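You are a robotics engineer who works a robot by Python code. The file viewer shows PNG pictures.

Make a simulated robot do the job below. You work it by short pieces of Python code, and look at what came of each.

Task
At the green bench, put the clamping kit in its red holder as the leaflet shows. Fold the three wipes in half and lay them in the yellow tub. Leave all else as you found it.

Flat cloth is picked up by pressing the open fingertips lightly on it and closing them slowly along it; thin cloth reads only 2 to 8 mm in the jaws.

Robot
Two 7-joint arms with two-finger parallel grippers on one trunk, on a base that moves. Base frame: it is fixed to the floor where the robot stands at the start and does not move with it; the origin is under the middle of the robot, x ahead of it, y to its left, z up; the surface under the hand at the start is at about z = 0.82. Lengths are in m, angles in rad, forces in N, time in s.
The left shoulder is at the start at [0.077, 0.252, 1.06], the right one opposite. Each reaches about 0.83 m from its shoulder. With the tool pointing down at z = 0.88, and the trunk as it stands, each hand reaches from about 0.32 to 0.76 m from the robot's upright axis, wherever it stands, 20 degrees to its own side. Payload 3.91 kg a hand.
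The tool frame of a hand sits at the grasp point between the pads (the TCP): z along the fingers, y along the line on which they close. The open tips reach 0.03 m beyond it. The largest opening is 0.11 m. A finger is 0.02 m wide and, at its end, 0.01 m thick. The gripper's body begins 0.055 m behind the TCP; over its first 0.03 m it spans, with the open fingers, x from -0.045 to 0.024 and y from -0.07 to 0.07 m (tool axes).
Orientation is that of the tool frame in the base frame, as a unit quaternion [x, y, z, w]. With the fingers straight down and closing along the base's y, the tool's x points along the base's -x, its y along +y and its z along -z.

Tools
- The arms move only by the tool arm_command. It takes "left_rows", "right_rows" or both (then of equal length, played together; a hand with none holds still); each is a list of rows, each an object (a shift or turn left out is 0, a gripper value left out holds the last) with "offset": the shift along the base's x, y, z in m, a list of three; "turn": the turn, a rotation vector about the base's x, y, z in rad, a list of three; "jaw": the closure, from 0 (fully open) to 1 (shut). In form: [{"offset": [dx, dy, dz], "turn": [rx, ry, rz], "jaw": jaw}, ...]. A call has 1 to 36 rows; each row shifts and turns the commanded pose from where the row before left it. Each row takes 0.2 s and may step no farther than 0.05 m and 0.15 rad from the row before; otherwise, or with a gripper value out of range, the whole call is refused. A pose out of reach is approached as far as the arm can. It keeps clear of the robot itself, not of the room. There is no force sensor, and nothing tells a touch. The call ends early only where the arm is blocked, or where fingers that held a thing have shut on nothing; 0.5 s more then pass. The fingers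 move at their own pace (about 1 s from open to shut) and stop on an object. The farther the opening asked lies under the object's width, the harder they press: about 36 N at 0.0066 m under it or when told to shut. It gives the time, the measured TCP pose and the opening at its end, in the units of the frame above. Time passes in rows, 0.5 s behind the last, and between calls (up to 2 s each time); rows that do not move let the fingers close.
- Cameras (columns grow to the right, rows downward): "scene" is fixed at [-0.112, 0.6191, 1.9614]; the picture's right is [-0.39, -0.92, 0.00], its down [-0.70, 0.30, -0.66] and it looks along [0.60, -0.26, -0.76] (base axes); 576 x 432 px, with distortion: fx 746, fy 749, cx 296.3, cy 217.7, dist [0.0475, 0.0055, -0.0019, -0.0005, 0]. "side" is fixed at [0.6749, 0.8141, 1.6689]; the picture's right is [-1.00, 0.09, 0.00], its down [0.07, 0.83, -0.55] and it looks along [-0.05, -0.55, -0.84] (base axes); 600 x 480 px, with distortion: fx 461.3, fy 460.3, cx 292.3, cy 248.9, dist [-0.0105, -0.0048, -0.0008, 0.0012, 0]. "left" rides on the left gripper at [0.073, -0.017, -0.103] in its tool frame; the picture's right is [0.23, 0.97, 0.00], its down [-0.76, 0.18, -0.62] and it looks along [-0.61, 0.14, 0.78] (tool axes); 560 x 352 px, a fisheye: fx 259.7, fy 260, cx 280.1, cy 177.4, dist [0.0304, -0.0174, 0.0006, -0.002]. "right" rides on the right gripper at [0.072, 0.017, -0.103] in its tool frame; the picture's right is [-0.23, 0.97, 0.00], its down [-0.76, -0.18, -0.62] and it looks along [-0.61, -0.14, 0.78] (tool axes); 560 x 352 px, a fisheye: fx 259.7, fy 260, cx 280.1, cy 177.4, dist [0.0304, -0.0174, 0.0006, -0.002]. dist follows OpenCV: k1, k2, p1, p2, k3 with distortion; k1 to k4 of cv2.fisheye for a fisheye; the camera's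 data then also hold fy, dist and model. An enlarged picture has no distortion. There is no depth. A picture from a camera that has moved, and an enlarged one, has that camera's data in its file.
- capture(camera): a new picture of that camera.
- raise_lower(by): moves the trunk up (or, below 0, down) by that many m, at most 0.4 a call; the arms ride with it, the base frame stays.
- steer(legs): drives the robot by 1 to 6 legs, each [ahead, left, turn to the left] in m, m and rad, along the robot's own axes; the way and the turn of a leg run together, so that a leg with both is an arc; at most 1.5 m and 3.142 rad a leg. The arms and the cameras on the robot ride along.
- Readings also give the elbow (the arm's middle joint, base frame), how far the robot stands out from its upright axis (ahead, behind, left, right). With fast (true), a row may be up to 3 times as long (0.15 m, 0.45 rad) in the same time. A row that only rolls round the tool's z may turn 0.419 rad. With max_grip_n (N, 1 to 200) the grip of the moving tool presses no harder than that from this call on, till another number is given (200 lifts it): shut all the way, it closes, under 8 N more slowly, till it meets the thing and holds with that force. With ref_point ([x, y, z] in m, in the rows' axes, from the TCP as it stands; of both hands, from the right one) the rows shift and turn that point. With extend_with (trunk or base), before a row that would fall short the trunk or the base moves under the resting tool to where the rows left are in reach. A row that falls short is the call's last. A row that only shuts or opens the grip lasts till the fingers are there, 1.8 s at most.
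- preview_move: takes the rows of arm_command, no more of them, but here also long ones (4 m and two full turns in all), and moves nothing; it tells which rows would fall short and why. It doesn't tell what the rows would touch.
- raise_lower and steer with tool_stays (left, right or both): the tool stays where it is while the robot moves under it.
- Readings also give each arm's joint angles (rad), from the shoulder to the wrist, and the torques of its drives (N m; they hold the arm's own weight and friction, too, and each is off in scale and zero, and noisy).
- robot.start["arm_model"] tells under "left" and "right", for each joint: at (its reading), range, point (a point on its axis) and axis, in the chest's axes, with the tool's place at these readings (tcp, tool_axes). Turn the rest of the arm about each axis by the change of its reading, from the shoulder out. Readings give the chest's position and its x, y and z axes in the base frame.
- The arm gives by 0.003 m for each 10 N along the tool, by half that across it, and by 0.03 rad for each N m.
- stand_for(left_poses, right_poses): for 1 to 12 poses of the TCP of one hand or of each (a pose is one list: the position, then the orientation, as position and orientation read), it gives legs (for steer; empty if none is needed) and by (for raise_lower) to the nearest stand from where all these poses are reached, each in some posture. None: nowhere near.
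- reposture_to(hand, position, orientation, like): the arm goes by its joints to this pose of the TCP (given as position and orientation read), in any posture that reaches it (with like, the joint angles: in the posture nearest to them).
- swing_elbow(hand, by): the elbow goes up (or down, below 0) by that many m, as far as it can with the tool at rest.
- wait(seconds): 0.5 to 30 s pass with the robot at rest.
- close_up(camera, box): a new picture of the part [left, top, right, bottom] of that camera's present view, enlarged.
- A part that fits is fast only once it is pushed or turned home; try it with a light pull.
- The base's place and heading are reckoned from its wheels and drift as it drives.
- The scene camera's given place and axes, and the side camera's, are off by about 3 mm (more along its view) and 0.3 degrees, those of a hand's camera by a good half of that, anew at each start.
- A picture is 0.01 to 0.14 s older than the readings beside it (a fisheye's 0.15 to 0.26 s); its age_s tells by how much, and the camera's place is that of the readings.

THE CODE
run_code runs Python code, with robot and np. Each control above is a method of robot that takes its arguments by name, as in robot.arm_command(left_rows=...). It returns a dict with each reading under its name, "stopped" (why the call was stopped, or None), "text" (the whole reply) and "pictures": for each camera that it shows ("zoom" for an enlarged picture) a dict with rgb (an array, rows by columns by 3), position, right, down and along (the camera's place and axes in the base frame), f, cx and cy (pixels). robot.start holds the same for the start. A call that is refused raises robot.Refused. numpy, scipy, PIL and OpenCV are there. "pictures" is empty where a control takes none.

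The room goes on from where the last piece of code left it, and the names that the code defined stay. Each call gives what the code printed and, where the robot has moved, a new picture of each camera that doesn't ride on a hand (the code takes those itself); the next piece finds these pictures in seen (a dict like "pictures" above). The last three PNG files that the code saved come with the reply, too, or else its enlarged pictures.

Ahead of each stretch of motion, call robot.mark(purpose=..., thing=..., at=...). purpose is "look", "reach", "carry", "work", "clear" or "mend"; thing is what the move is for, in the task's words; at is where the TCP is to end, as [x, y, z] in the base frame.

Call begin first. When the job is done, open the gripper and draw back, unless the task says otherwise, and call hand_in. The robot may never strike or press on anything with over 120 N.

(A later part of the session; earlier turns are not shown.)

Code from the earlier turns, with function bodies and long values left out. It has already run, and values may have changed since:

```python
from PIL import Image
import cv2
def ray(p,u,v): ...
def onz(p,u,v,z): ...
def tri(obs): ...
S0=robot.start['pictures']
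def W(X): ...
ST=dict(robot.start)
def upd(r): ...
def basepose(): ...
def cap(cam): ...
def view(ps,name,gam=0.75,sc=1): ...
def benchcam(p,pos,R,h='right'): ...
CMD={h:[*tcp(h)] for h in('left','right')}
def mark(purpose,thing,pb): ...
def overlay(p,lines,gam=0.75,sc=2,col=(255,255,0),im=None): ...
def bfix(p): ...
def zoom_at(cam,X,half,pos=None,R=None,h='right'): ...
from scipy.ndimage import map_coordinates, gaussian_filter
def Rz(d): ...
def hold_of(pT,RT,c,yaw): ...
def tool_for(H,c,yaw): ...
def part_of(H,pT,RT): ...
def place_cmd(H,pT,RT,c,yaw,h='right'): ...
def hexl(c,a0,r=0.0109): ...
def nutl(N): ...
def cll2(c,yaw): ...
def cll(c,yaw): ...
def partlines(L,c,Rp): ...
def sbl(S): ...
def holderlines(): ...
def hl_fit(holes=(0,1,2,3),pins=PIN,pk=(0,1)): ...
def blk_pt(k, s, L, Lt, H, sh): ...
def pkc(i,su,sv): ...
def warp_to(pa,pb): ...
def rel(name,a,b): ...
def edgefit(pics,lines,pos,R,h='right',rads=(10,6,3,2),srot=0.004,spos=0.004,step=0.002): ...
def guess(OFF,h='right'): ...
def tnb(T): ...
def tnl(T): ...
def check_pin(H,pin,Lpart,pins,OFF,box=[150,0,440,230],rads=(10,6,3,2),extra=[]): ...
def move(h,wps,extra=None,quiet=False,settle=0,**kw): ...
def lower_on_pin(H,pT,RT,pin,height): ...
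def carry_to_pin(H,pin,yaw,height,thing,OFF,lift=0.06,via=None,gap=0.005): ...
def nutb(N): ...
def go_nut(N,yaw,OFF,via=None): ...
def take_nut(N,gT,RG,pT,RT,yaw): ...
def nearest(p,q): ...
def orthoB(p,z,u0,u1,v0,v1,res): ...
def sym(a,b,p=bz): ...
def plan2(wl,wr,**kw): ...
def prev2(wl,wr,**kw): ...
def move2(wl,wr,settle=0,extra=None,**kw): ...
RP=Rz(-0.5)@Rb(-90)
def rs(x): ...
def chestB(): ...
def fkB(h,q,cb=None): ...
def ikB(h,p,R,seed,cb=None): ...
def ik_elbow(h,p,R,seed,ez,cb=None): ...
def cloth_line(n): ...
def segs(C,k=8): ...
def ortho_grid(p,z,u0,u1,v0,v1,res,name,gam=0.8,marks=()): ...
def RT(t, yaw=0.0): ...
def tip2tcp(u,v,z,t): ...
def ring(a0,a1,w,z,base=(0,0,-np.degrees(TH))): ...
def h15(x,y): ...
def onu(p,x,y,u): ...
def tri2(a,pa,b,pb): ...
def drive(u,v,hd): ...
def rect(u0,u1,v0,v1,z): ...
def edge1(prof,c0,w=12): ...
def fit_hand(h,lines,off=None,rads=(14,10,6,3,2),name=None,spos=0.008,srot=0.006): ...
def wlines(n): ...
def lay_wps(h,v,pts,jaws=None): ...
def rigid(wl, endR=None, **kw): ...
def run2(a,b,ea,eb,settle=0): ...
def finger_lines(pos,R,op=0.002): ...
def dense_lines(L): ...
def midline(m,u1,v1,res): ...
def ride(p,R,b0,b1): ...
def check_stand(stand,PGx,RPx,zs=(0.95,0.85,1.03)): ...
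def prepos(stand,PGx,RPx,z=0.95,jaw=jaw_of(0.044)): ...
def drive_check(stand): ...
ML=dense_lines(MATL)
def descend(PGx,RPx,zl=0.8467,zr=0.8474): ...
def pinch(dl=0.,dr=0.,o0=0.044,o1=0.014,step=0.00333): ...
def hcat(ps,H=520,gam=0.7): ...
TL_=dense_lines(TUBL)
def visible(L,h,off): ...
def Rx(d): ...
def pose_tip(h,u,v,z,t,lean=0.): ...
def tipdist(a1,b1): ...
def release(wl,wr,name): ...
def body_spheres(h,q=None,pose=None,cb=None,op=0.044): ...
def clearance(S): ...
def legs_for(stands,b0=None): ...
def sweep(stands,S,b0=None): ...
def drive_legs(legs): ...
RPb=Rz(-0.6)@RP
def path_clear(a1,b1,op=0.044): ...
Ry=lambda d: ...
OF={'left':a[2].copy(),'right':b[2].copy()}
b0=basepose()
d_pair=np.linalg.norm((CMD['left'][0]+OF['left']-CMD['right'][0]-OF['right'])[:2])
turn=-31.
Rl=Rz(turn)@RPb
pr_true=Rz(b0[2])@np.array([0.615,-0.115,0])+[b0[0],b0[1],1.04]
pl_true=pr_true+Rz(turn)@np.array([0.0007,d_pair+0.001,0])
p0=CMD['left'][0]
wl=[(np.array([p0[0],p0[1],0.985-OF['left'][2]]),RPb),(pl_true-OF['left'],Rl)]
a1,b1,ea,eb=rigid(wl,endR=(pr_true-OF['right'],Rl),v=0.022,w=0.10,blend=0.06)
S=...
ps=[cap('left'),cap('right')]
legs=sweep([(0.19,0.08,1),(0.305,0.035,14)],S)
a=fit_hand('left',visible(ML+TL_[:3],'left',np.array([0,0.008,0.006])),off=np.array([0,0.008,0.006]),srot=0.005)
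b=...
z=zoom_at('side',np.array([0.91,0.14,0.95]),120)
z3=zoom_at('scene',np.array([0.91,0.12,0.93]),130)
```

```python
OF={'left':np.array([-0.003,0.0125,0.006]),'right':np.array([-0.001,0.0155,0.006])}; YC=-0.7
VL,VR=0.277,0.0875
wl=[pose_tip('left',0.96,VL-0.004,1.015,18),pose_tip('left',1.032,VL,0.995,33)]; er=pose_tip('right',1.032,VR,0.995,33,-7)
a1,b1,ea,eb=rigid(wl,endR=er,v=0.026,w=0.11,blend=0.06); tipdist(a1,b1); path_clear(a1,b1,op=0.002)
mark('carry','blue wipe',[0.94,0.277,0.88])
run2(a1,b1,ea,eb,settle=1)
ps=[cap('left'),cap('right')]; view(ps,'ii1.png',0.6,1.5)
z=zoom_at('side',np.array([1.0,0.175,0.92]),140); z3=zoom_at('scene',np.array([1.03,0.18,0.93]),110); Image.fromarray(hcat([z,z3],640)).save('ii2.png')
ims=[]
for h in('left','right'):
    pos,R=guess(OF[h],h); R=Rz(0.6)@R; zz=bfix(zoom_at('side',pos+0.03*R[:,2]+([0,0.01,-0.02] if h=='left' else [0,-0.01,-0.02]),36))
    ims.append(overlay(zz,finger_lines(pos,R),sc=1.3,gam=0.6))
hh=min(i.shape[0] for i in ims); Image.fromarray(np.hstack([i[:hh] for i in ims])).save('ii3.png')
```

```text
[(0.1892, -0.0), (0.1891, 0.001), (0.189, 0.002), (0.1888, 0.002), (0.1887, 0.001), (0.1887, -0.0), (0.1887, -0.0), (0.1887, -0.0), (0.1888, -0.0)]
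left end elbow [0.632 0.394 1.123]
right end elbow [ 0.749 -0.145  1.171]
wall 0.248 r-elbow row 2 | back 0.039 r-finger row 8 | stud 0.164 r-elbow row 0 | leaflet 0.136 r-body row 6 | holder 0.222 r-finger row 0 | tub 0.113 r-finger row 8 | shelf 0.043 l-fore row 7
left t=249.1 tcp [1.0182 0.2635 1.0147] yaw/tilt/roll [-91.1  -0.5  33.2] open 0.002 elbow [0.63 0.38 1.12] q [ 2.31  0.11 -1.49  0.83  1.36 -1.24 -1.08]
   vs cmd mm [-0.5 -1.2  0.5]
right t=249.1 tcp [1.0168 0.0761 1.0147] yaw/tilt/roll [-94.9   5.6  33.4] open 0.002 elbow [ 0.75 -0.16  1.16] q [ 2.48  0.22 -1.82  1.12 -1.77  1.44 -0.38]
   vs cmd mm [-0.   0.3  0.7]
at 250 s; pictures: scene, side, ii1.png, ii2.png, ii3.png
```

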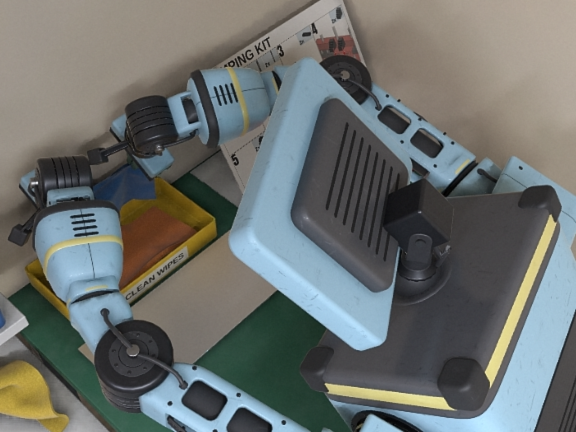

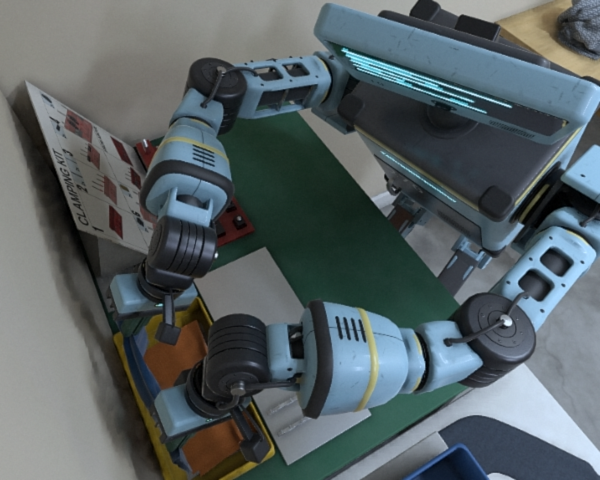

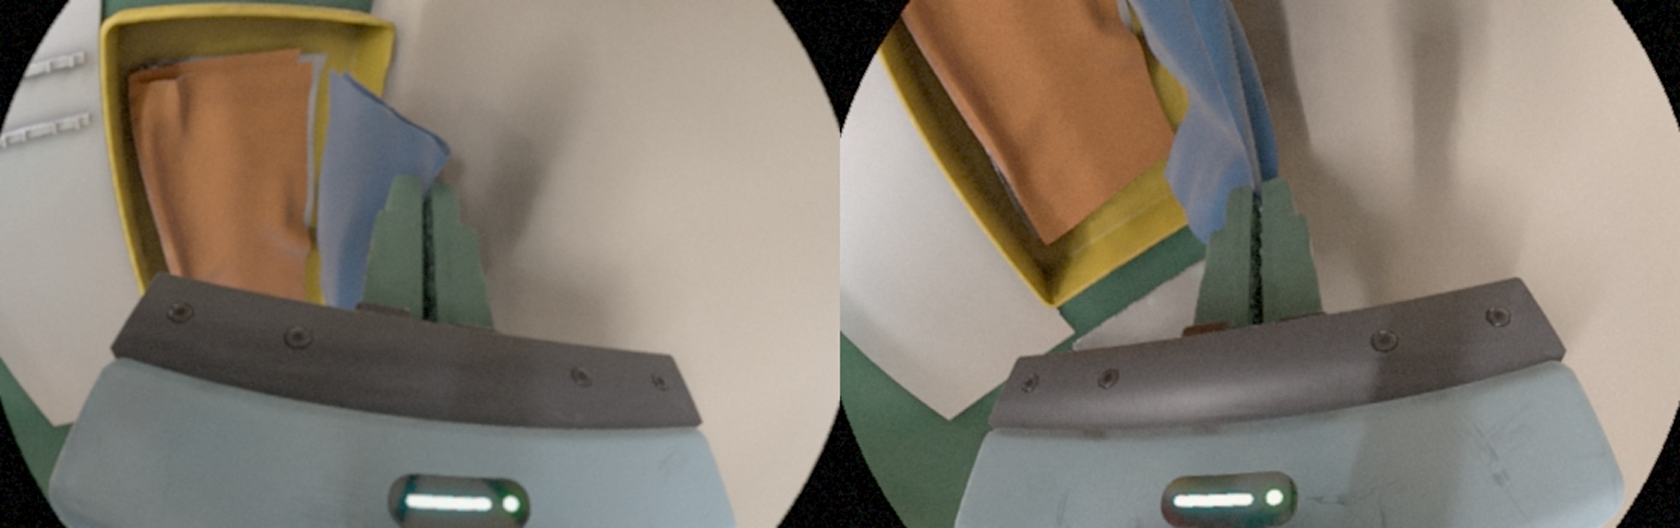

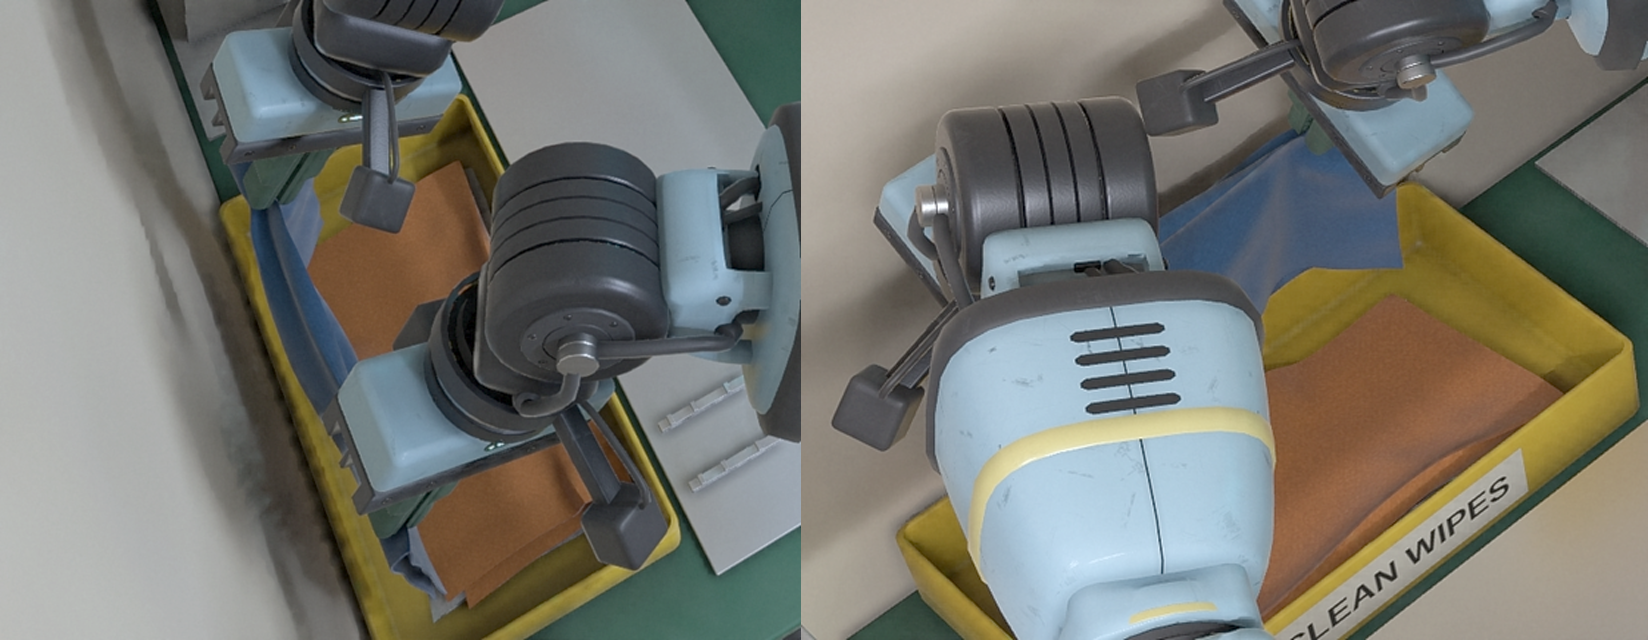

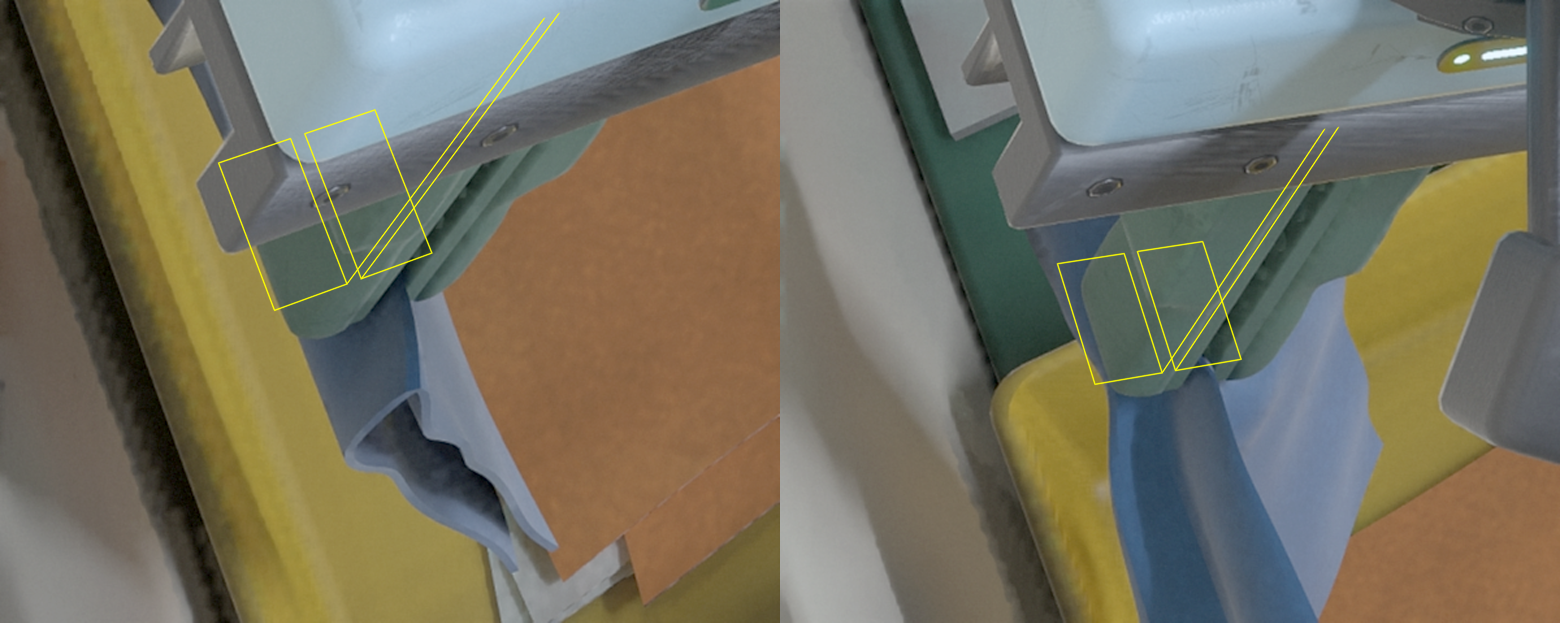

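```python
zs_,zc_=bfix(z),bfix(z3); ks=640/z['rgb'].shape[0]; kc=640/z3['rgb'].shape[0]; W0=int(z['rgb'].shape[1]*ks)
S_=lambda x,y:((x+.5)/ks-.5,(y+.5)/ks-.5); C_=lambda x,y:((x-W0+.5)/kc-.5,(y+.5)/kc-.5)
pos,R=guess(OF['right']+[-0.002,0.002,0],'right'); rb=benchcam(ps[1],pos,Rz(0.6)@R,'right')
pos,R=guess(OF['left']+[-0.002,0.002,0],'left'); lb=benchcam(ps[0],pos,Rz(0.6)@R,'left')
print('right near corner',tri([(zc_,*C_(1402,267)),(zs_,*S_(321,230))]),tri([(zc_,*C_(1402,267)),(rb,*h15(1165-840,175))]))
print('left corners',tri([(zs_,*S_(444,592)),(lb,*h15(331,71))]),tri([(zs_,*S_(435,597)),(lb,*h15(345,73))]))
for px in[(1307,266),(1268,300)]:
    o,d=ray(zc_,*C_(*px)); print('hem at z .883',np.round(onz(zc_,*C_(*px),0.883),3))
print('far bulge',np.round(onz(zs_,*S_(280,330),0.9),3),np.round(onz(zs_,*S_(318,412),0.9),3))
```

```text
right near corner (array([1.0228, 0.0676, 0.8798]), [1.75, 1.75]) (array([1.0232, 0.065 , 0.8805]), [0.94, 0.94])
left corners (array([1.0341, 0.3016, 0.8817]), [0.48, 0.48]) (array([1.0381, 0.3036, 0.8929]), [0.8, 0.8])
hem at z .883 [1.056 0.099 0.883]
hem at z .883 [1.053 0.127 0.883]
far bulge [1.063 0.128 0.9  ] [1.059 0.184 0.9  ]
at 250 s; pictures: none, as the robot has not moved
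```

```python
OF={'left':np.array([-0.0045,0.0145,0.005]),'right':np.array([-0.003,0.017,0.006])}
VL,VR=0.2775,0.086
rest=[(1.034,0.976,34),(1.051,0.961,35),(1.047,0.943,34),(1.008,0.900,26),(0.972,0.871,18),(0.940,0.851,10)]
wl=[pose_tip('left',u,VL,z_,t) for u,z_,t in rest]; er=pose_tip('right',0.940,VR,0.851,10,-7)
a1,b1,ea,eb=rigid(wl,endR=er,v=0.014,blend=0.02); tipdist(a1,b1); path_clear(a1,b1,op=0.002)
mark('carry','blue wipe',ea[0]+OF['left'])
run2(a1,b1,ea,eb,settle=1)
ps=[cap('left'),cap('right')]; view(ps,'jj1.png',0.6,1.5)
z=zoom_at('side',np.array([0.99,0.175,0.86]),140); o=ortho_grid(bfix(z),0.838,0.87,1.11,-0.02,0.37,0.0004,'jj2.png',gam=0.6)
```

```text
[(0.1894, 0.001), (0.1895, 0.001), (0.1896, 0.001), (0.1896, 0.001), (0.1897, 0.001), (0.1898, 0.001), (0.1899, 0.001), (0.19, 0.001), (0.1901, 0.001), (0.1902, 0.0), (0.1903, 0.0), (0.1904, 0.0), (0.1905, 0.0), (0.1906, 0.0), (0.1907, 0.0), (0.1908, -0.0)]
left end elbow [0.628 0.419 1.064]
right end elbow [ 0.763 -0.159  1.104]
wall 0.263 r-elbow row 15 | back 0.022 l-finger row 3 | stud 0.093 r-fore row 15 | leaflet 0.116 r-fore row 15 | holder 0.166 r-elbow row 15 | tub -0.012 l-finger row 13 | shelf 0.041 l-fore row 1
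left t=253.3 tcp [0.9383 0.2625 0.8757] yaw/tilt/roll [-91.1  -0.1  10.4] open 0.002 elbow [0.63 0.41 1.06] q [ 2.13  0.19 -1.54  1.01  1.45 -1.44 -1.  ]
   vs cmd mm [-0.9 -0.6  0.2]
right t=253.3 tcp [0.9373 0.0736 0.8746] yaw/tilt/roll [-92.1   6.8  10.5] open 0.002 elbow [ 0.77 -0.18  1.1 ] q [ 2.28  0.27 -1.82  1.26 -1.58  1.47 -0.32]
   vs cmd mm [-0.6  0.9  0.3]
at 253 s; pictures: scene, side, jj1.png, jj2.png
```

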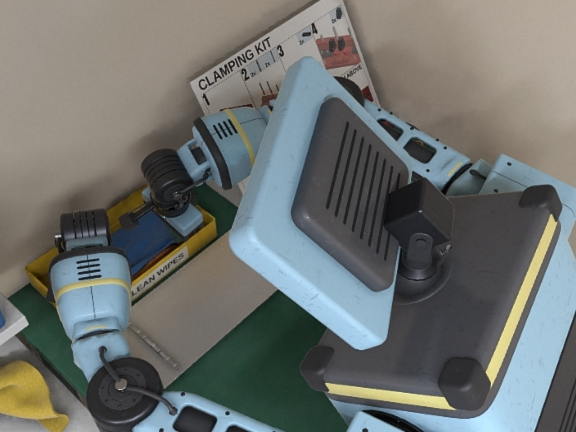

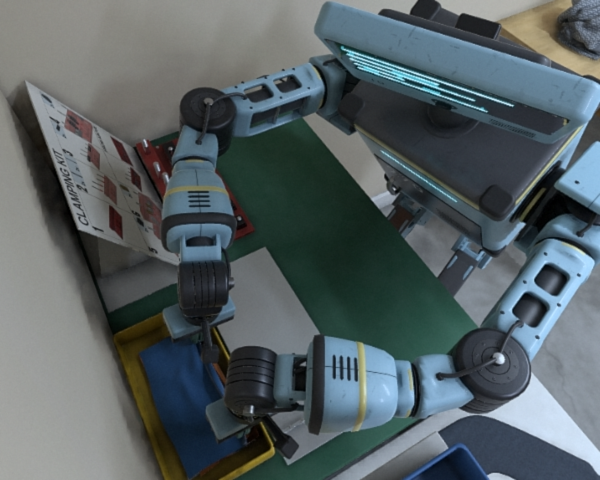

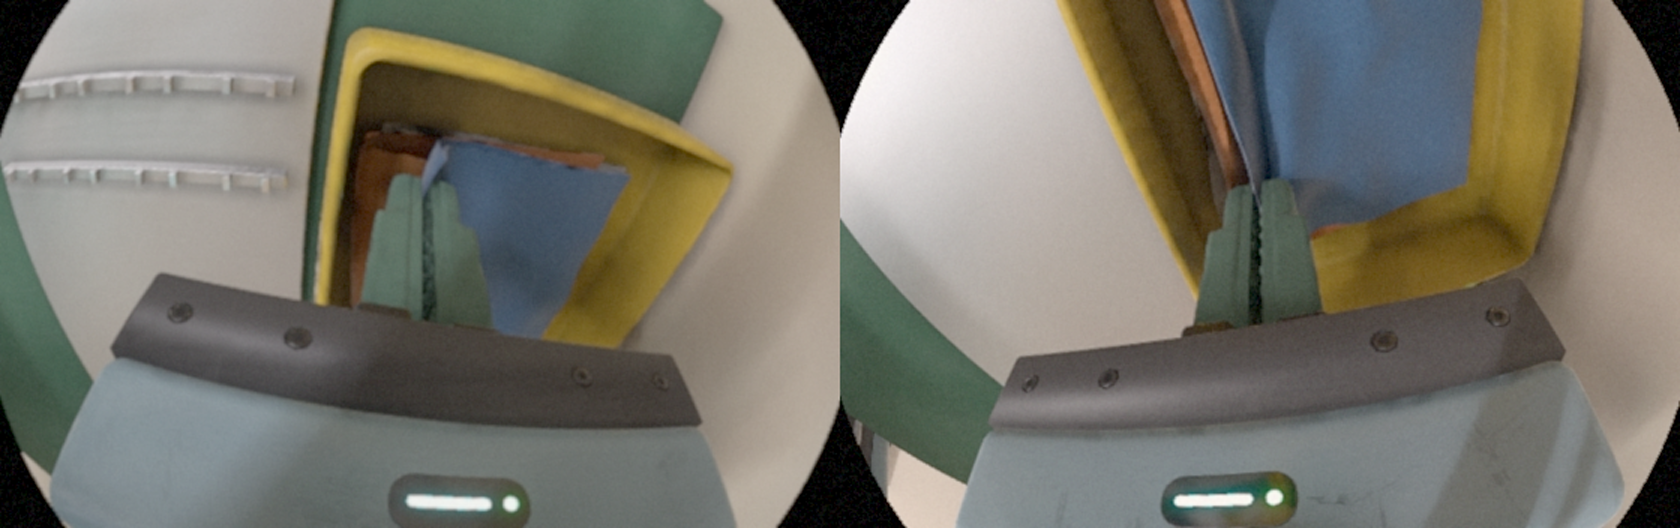

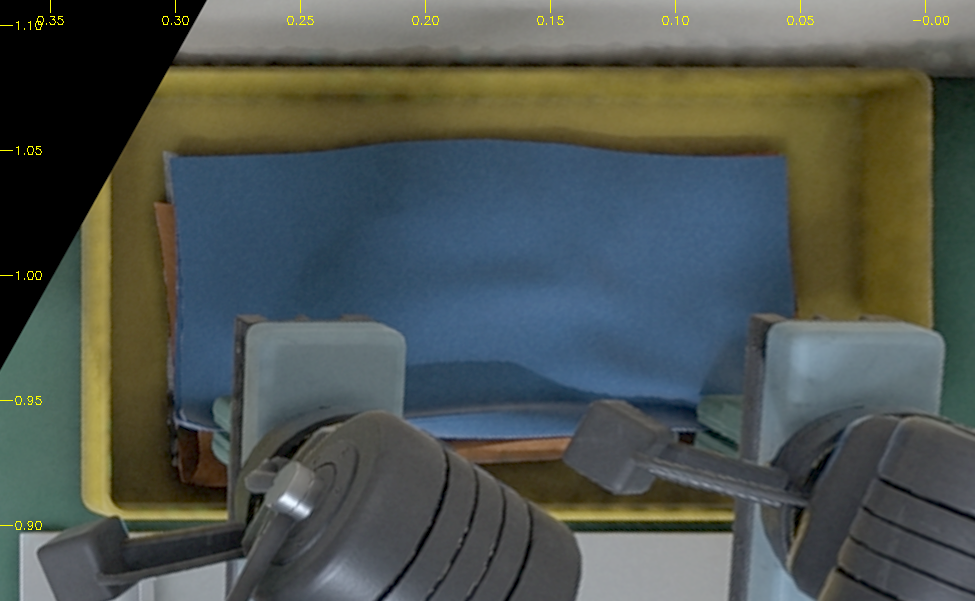

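```python
d=np.array([-0.005,0,-0.002]); rows=[{'offset':[float(x) for x in W(d*0.6)]},{'offset':[float(x) for x in W(d*0.4)]}]
upd(robot.arm_command(left_rows=rows,right_rows=rows))
for h in OF: CMD[h][0]=CMD[h][0]+d
wl=[pose_tip('left',0.937,VL,0.895,10),pose_tip('left',0.92,VL,0.94,8)]; wr=[pose_tip('right',0.937,VR,0.895,10,-5),pose_tip('right',0.92,VR-0.004,0.94,8)]
release(wl,wr,'blue wipe')
ps=[cap('left'),cap('right')]; view(ps,'kk1.png',0.6,1.5)
z=zoom_at('side',np.array([0.99,0.175,0.86]),140); o=ortho_grid(bfix(z),0.838,0.87,1.11,-0.02,0.37,0.0004,'kk2.png',gam=0.55)
```

```text
left t=256.8 tcp [0.9192 0.2636 0.9654] yaw/tilt/roll [-91.1  -0.1   8.2] open 0.0151 elbow [0.63 0.41 1.1 ] q [ 2.26  0.21 -1.48  1.04  1.54 -1.61 -0.99]
   vs cmd mm [-1.1  0.6  0.7]
right t=256.8 tcp [0.9183 0.065  0.9643] yaw/tilt/roll [-91.1  -0.1   8.2] open 0.0151 elbow [ 0.76 -0.21  1.14] q [ 2.39  0.38 -1.69  1.37 -1.47  1.54 -0.33]
   vs cmd mm [-0.5 -0.   0.6]
at 257 s; pictures: scene, side, kk1.png, kk2.png
```

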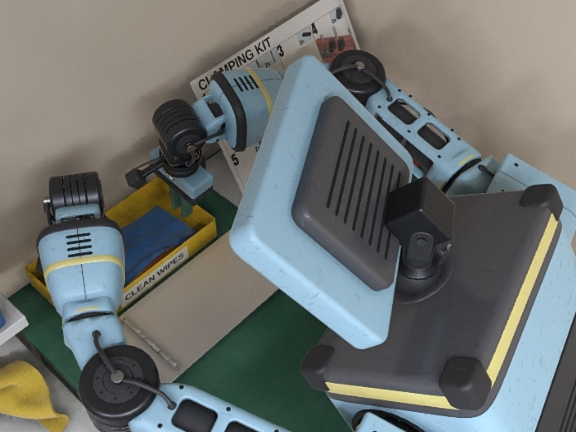

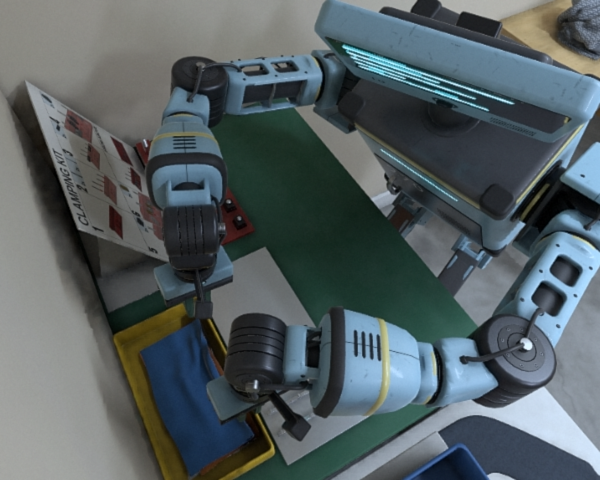

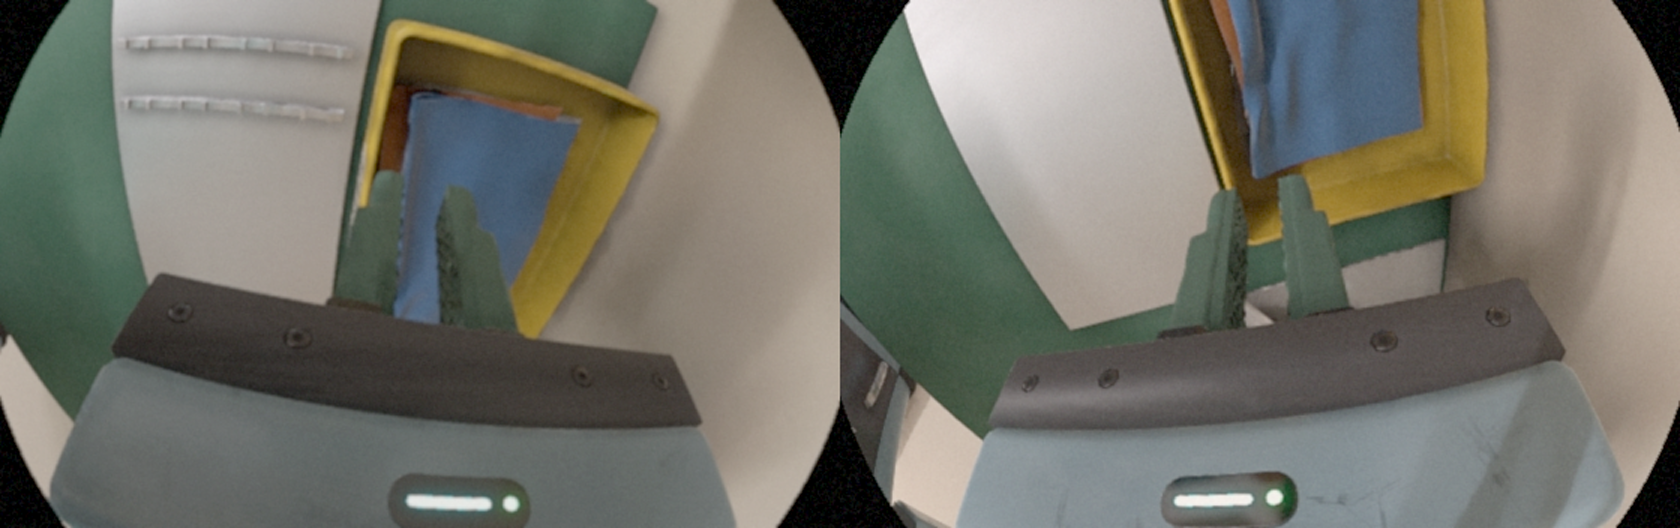

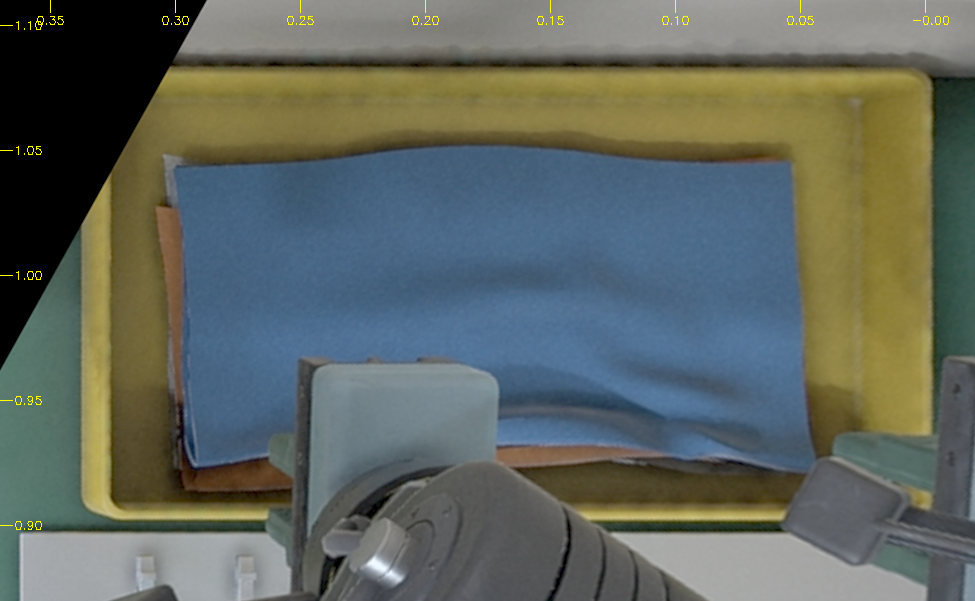

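```python
wl=[(np.array([0.72,0.255,1.05]),RP,0.0)]; wr=[(np.array([0.72,0.02,1.05]),RP,0.0)]
a1,b1,ea,eb=plan2(wl,wr,v=0.04); path_clear(a1,b1,op=0.11)
mark('clear','blue wipe',wl[0][0])
run2(a1,b1,ea,eb,settle=1)
z1=zoom_at('side',np.array([0.99,0.175,0.85]),125); z2=zoom_at('side',np.array([0.80,-0.28,0.86]),75); z3=zoom_at('scene',np.array([0.99,0.175,0.85]),110)
view([z1],'ll1.png',0.6,1.6); view([z2],'ll2.png',0.6,1.6); view([z3],'ll3.png',0.6,1.6)
```

```text
left end elbow [0.56  0.518 1.148]
right end elbow [ 0.725 -0.268  1.198]
wall 0.154 r-elbow row 7 | back 0.104 r-finger row 0 | stud 0.142 r-fore row 0 | leaflet 0.124 r-body row 0 | holder 0.183 r-finger row 1 | tub 0.077 l-finger row 0 | shelf 0.027 l-fore row 1
left t=259.1 tcp [0.7194 0.2548 1.0502] yaw/tilt/roll [-90.5   0.    0.2] open 0.1099 elbow [0.56 0.51 1.16] q [ 2.47  0.55 -1.44  1.81  1.92 -1.79 -0.49]
   vs cmd mm [-0.6 -0.2  0.2]
right t=259.1 tcp [0.7197 0.0199 1.0503] yaw/tilt/roll [-90.6   0.1   0.3] open 0.1099 elbow [ 0.73 -0.28  1.19] q [ 2.61  0.58 -1.54  1.99 -1.09  1.67  0.12]
   vs cmd mm [-0.3 -0.1  0.3]
at 259 s; pictures: scene, side, ll1.png, ll2.png, ll3.png
```

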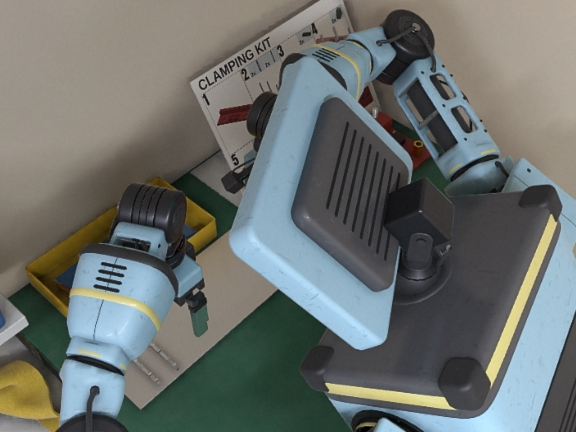

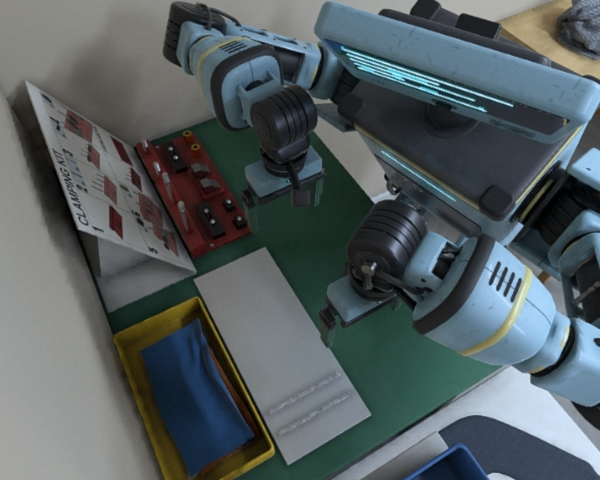

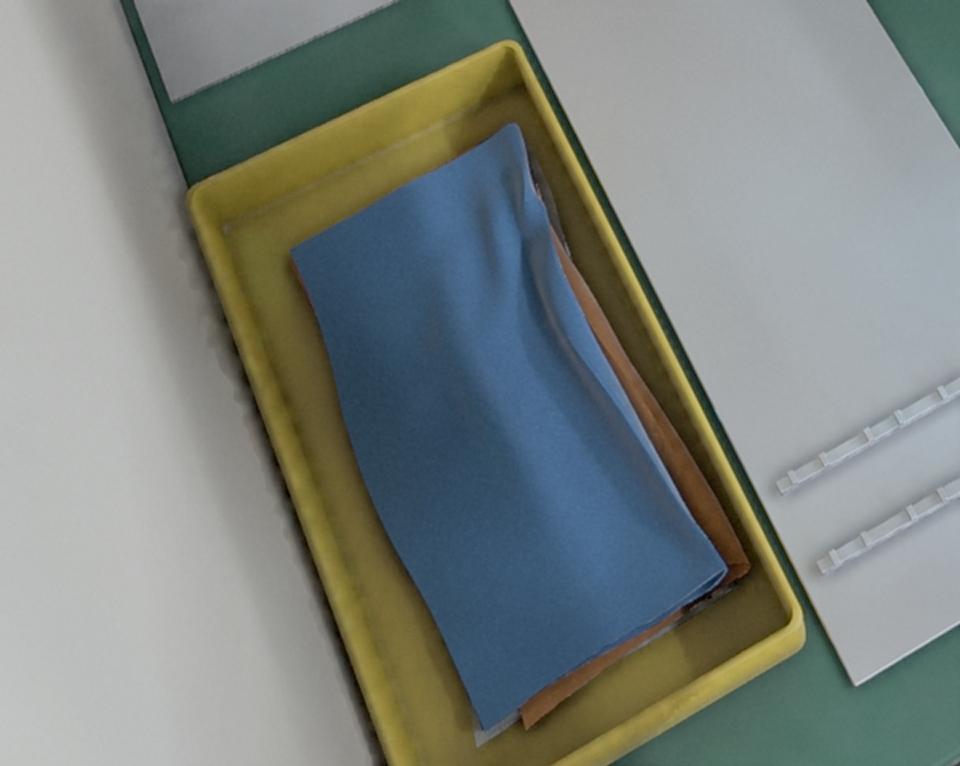

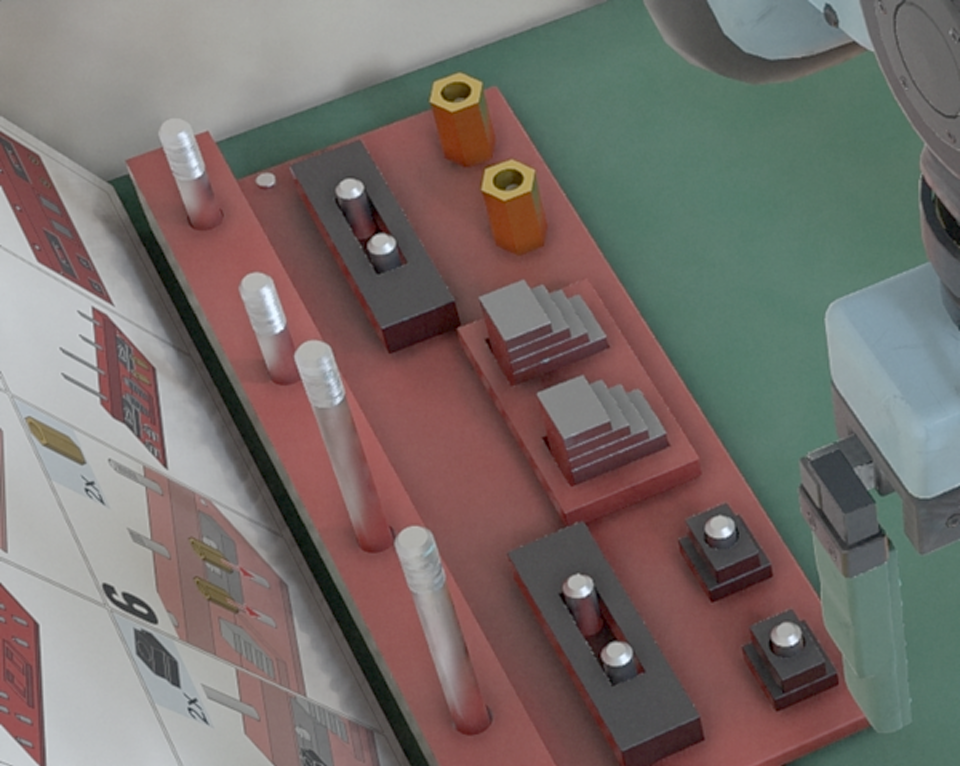

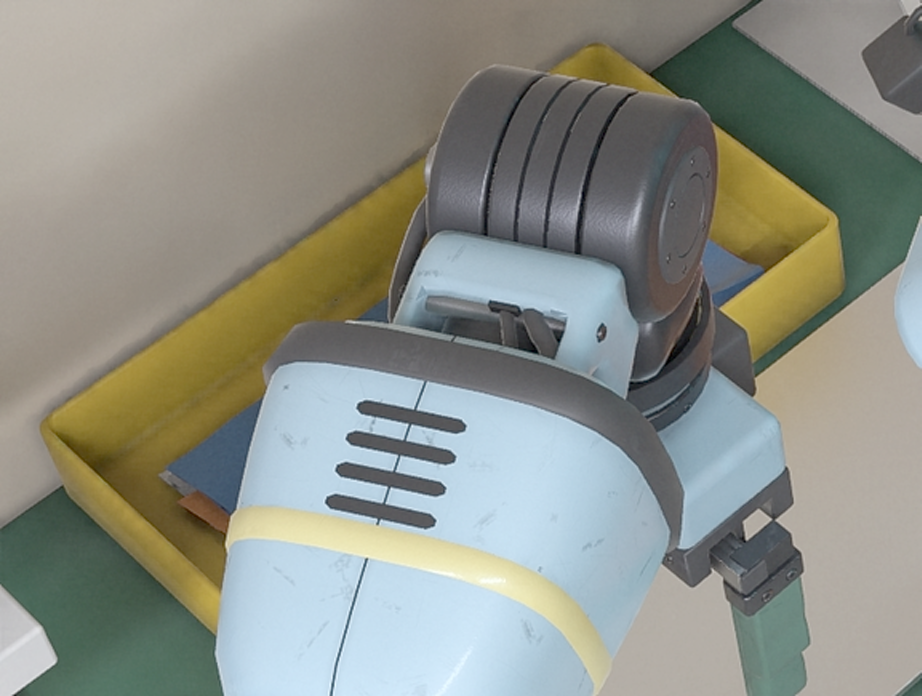

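```python
s1=cap('side'); A=S0['side']['rgb'].astype(float); Bq=s1['rgb'].astype(float)
def edges(x):
    g=gaussian_filter(np.log(x.mean(2)+12),1.0); gy,gx=np.gradient(g); return np.clip(np.hypot(gx,gy)*14,0,1)
e0,e1=edges(A),edges(Bq); im=(255*np.dstack([e0,e1,e1])).astype(np.uint8)
Image.fromarray(cv2.resize(im,None,fx=2,fy=2,interpolation=cv2.INTER_CUBIC)).save('mm1.png')
zl=zoom_at('side',np.array([0.98,0.30,0.84]),50); zr=zoom_at('side',np.array([0.985,0.06,0.84]),50); Image.fromarray(hcat([zl,zr],600,0.55)).save('mm2.png')
```

```text
at 259 s; pictures: mm1.png, mm2.png
```

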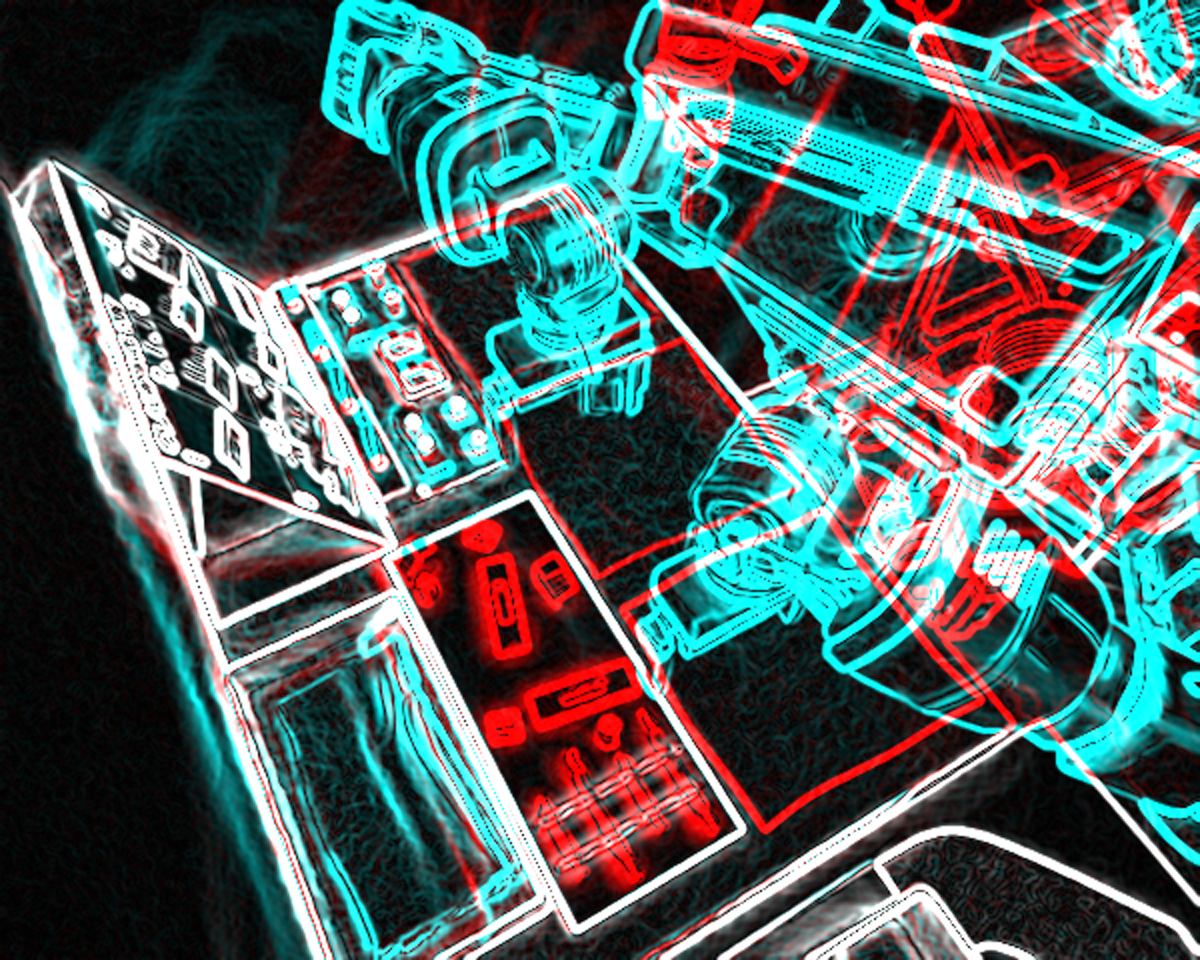

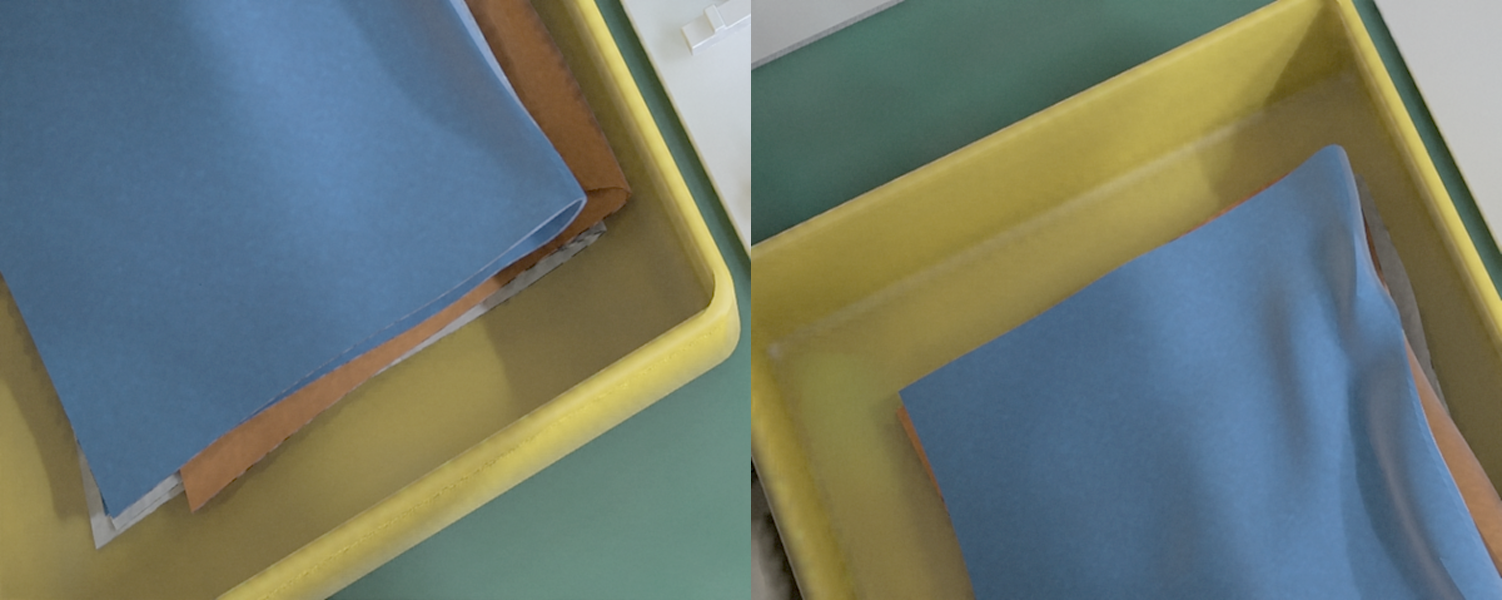

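Request:
hand_in()

```text
Handed in.
```

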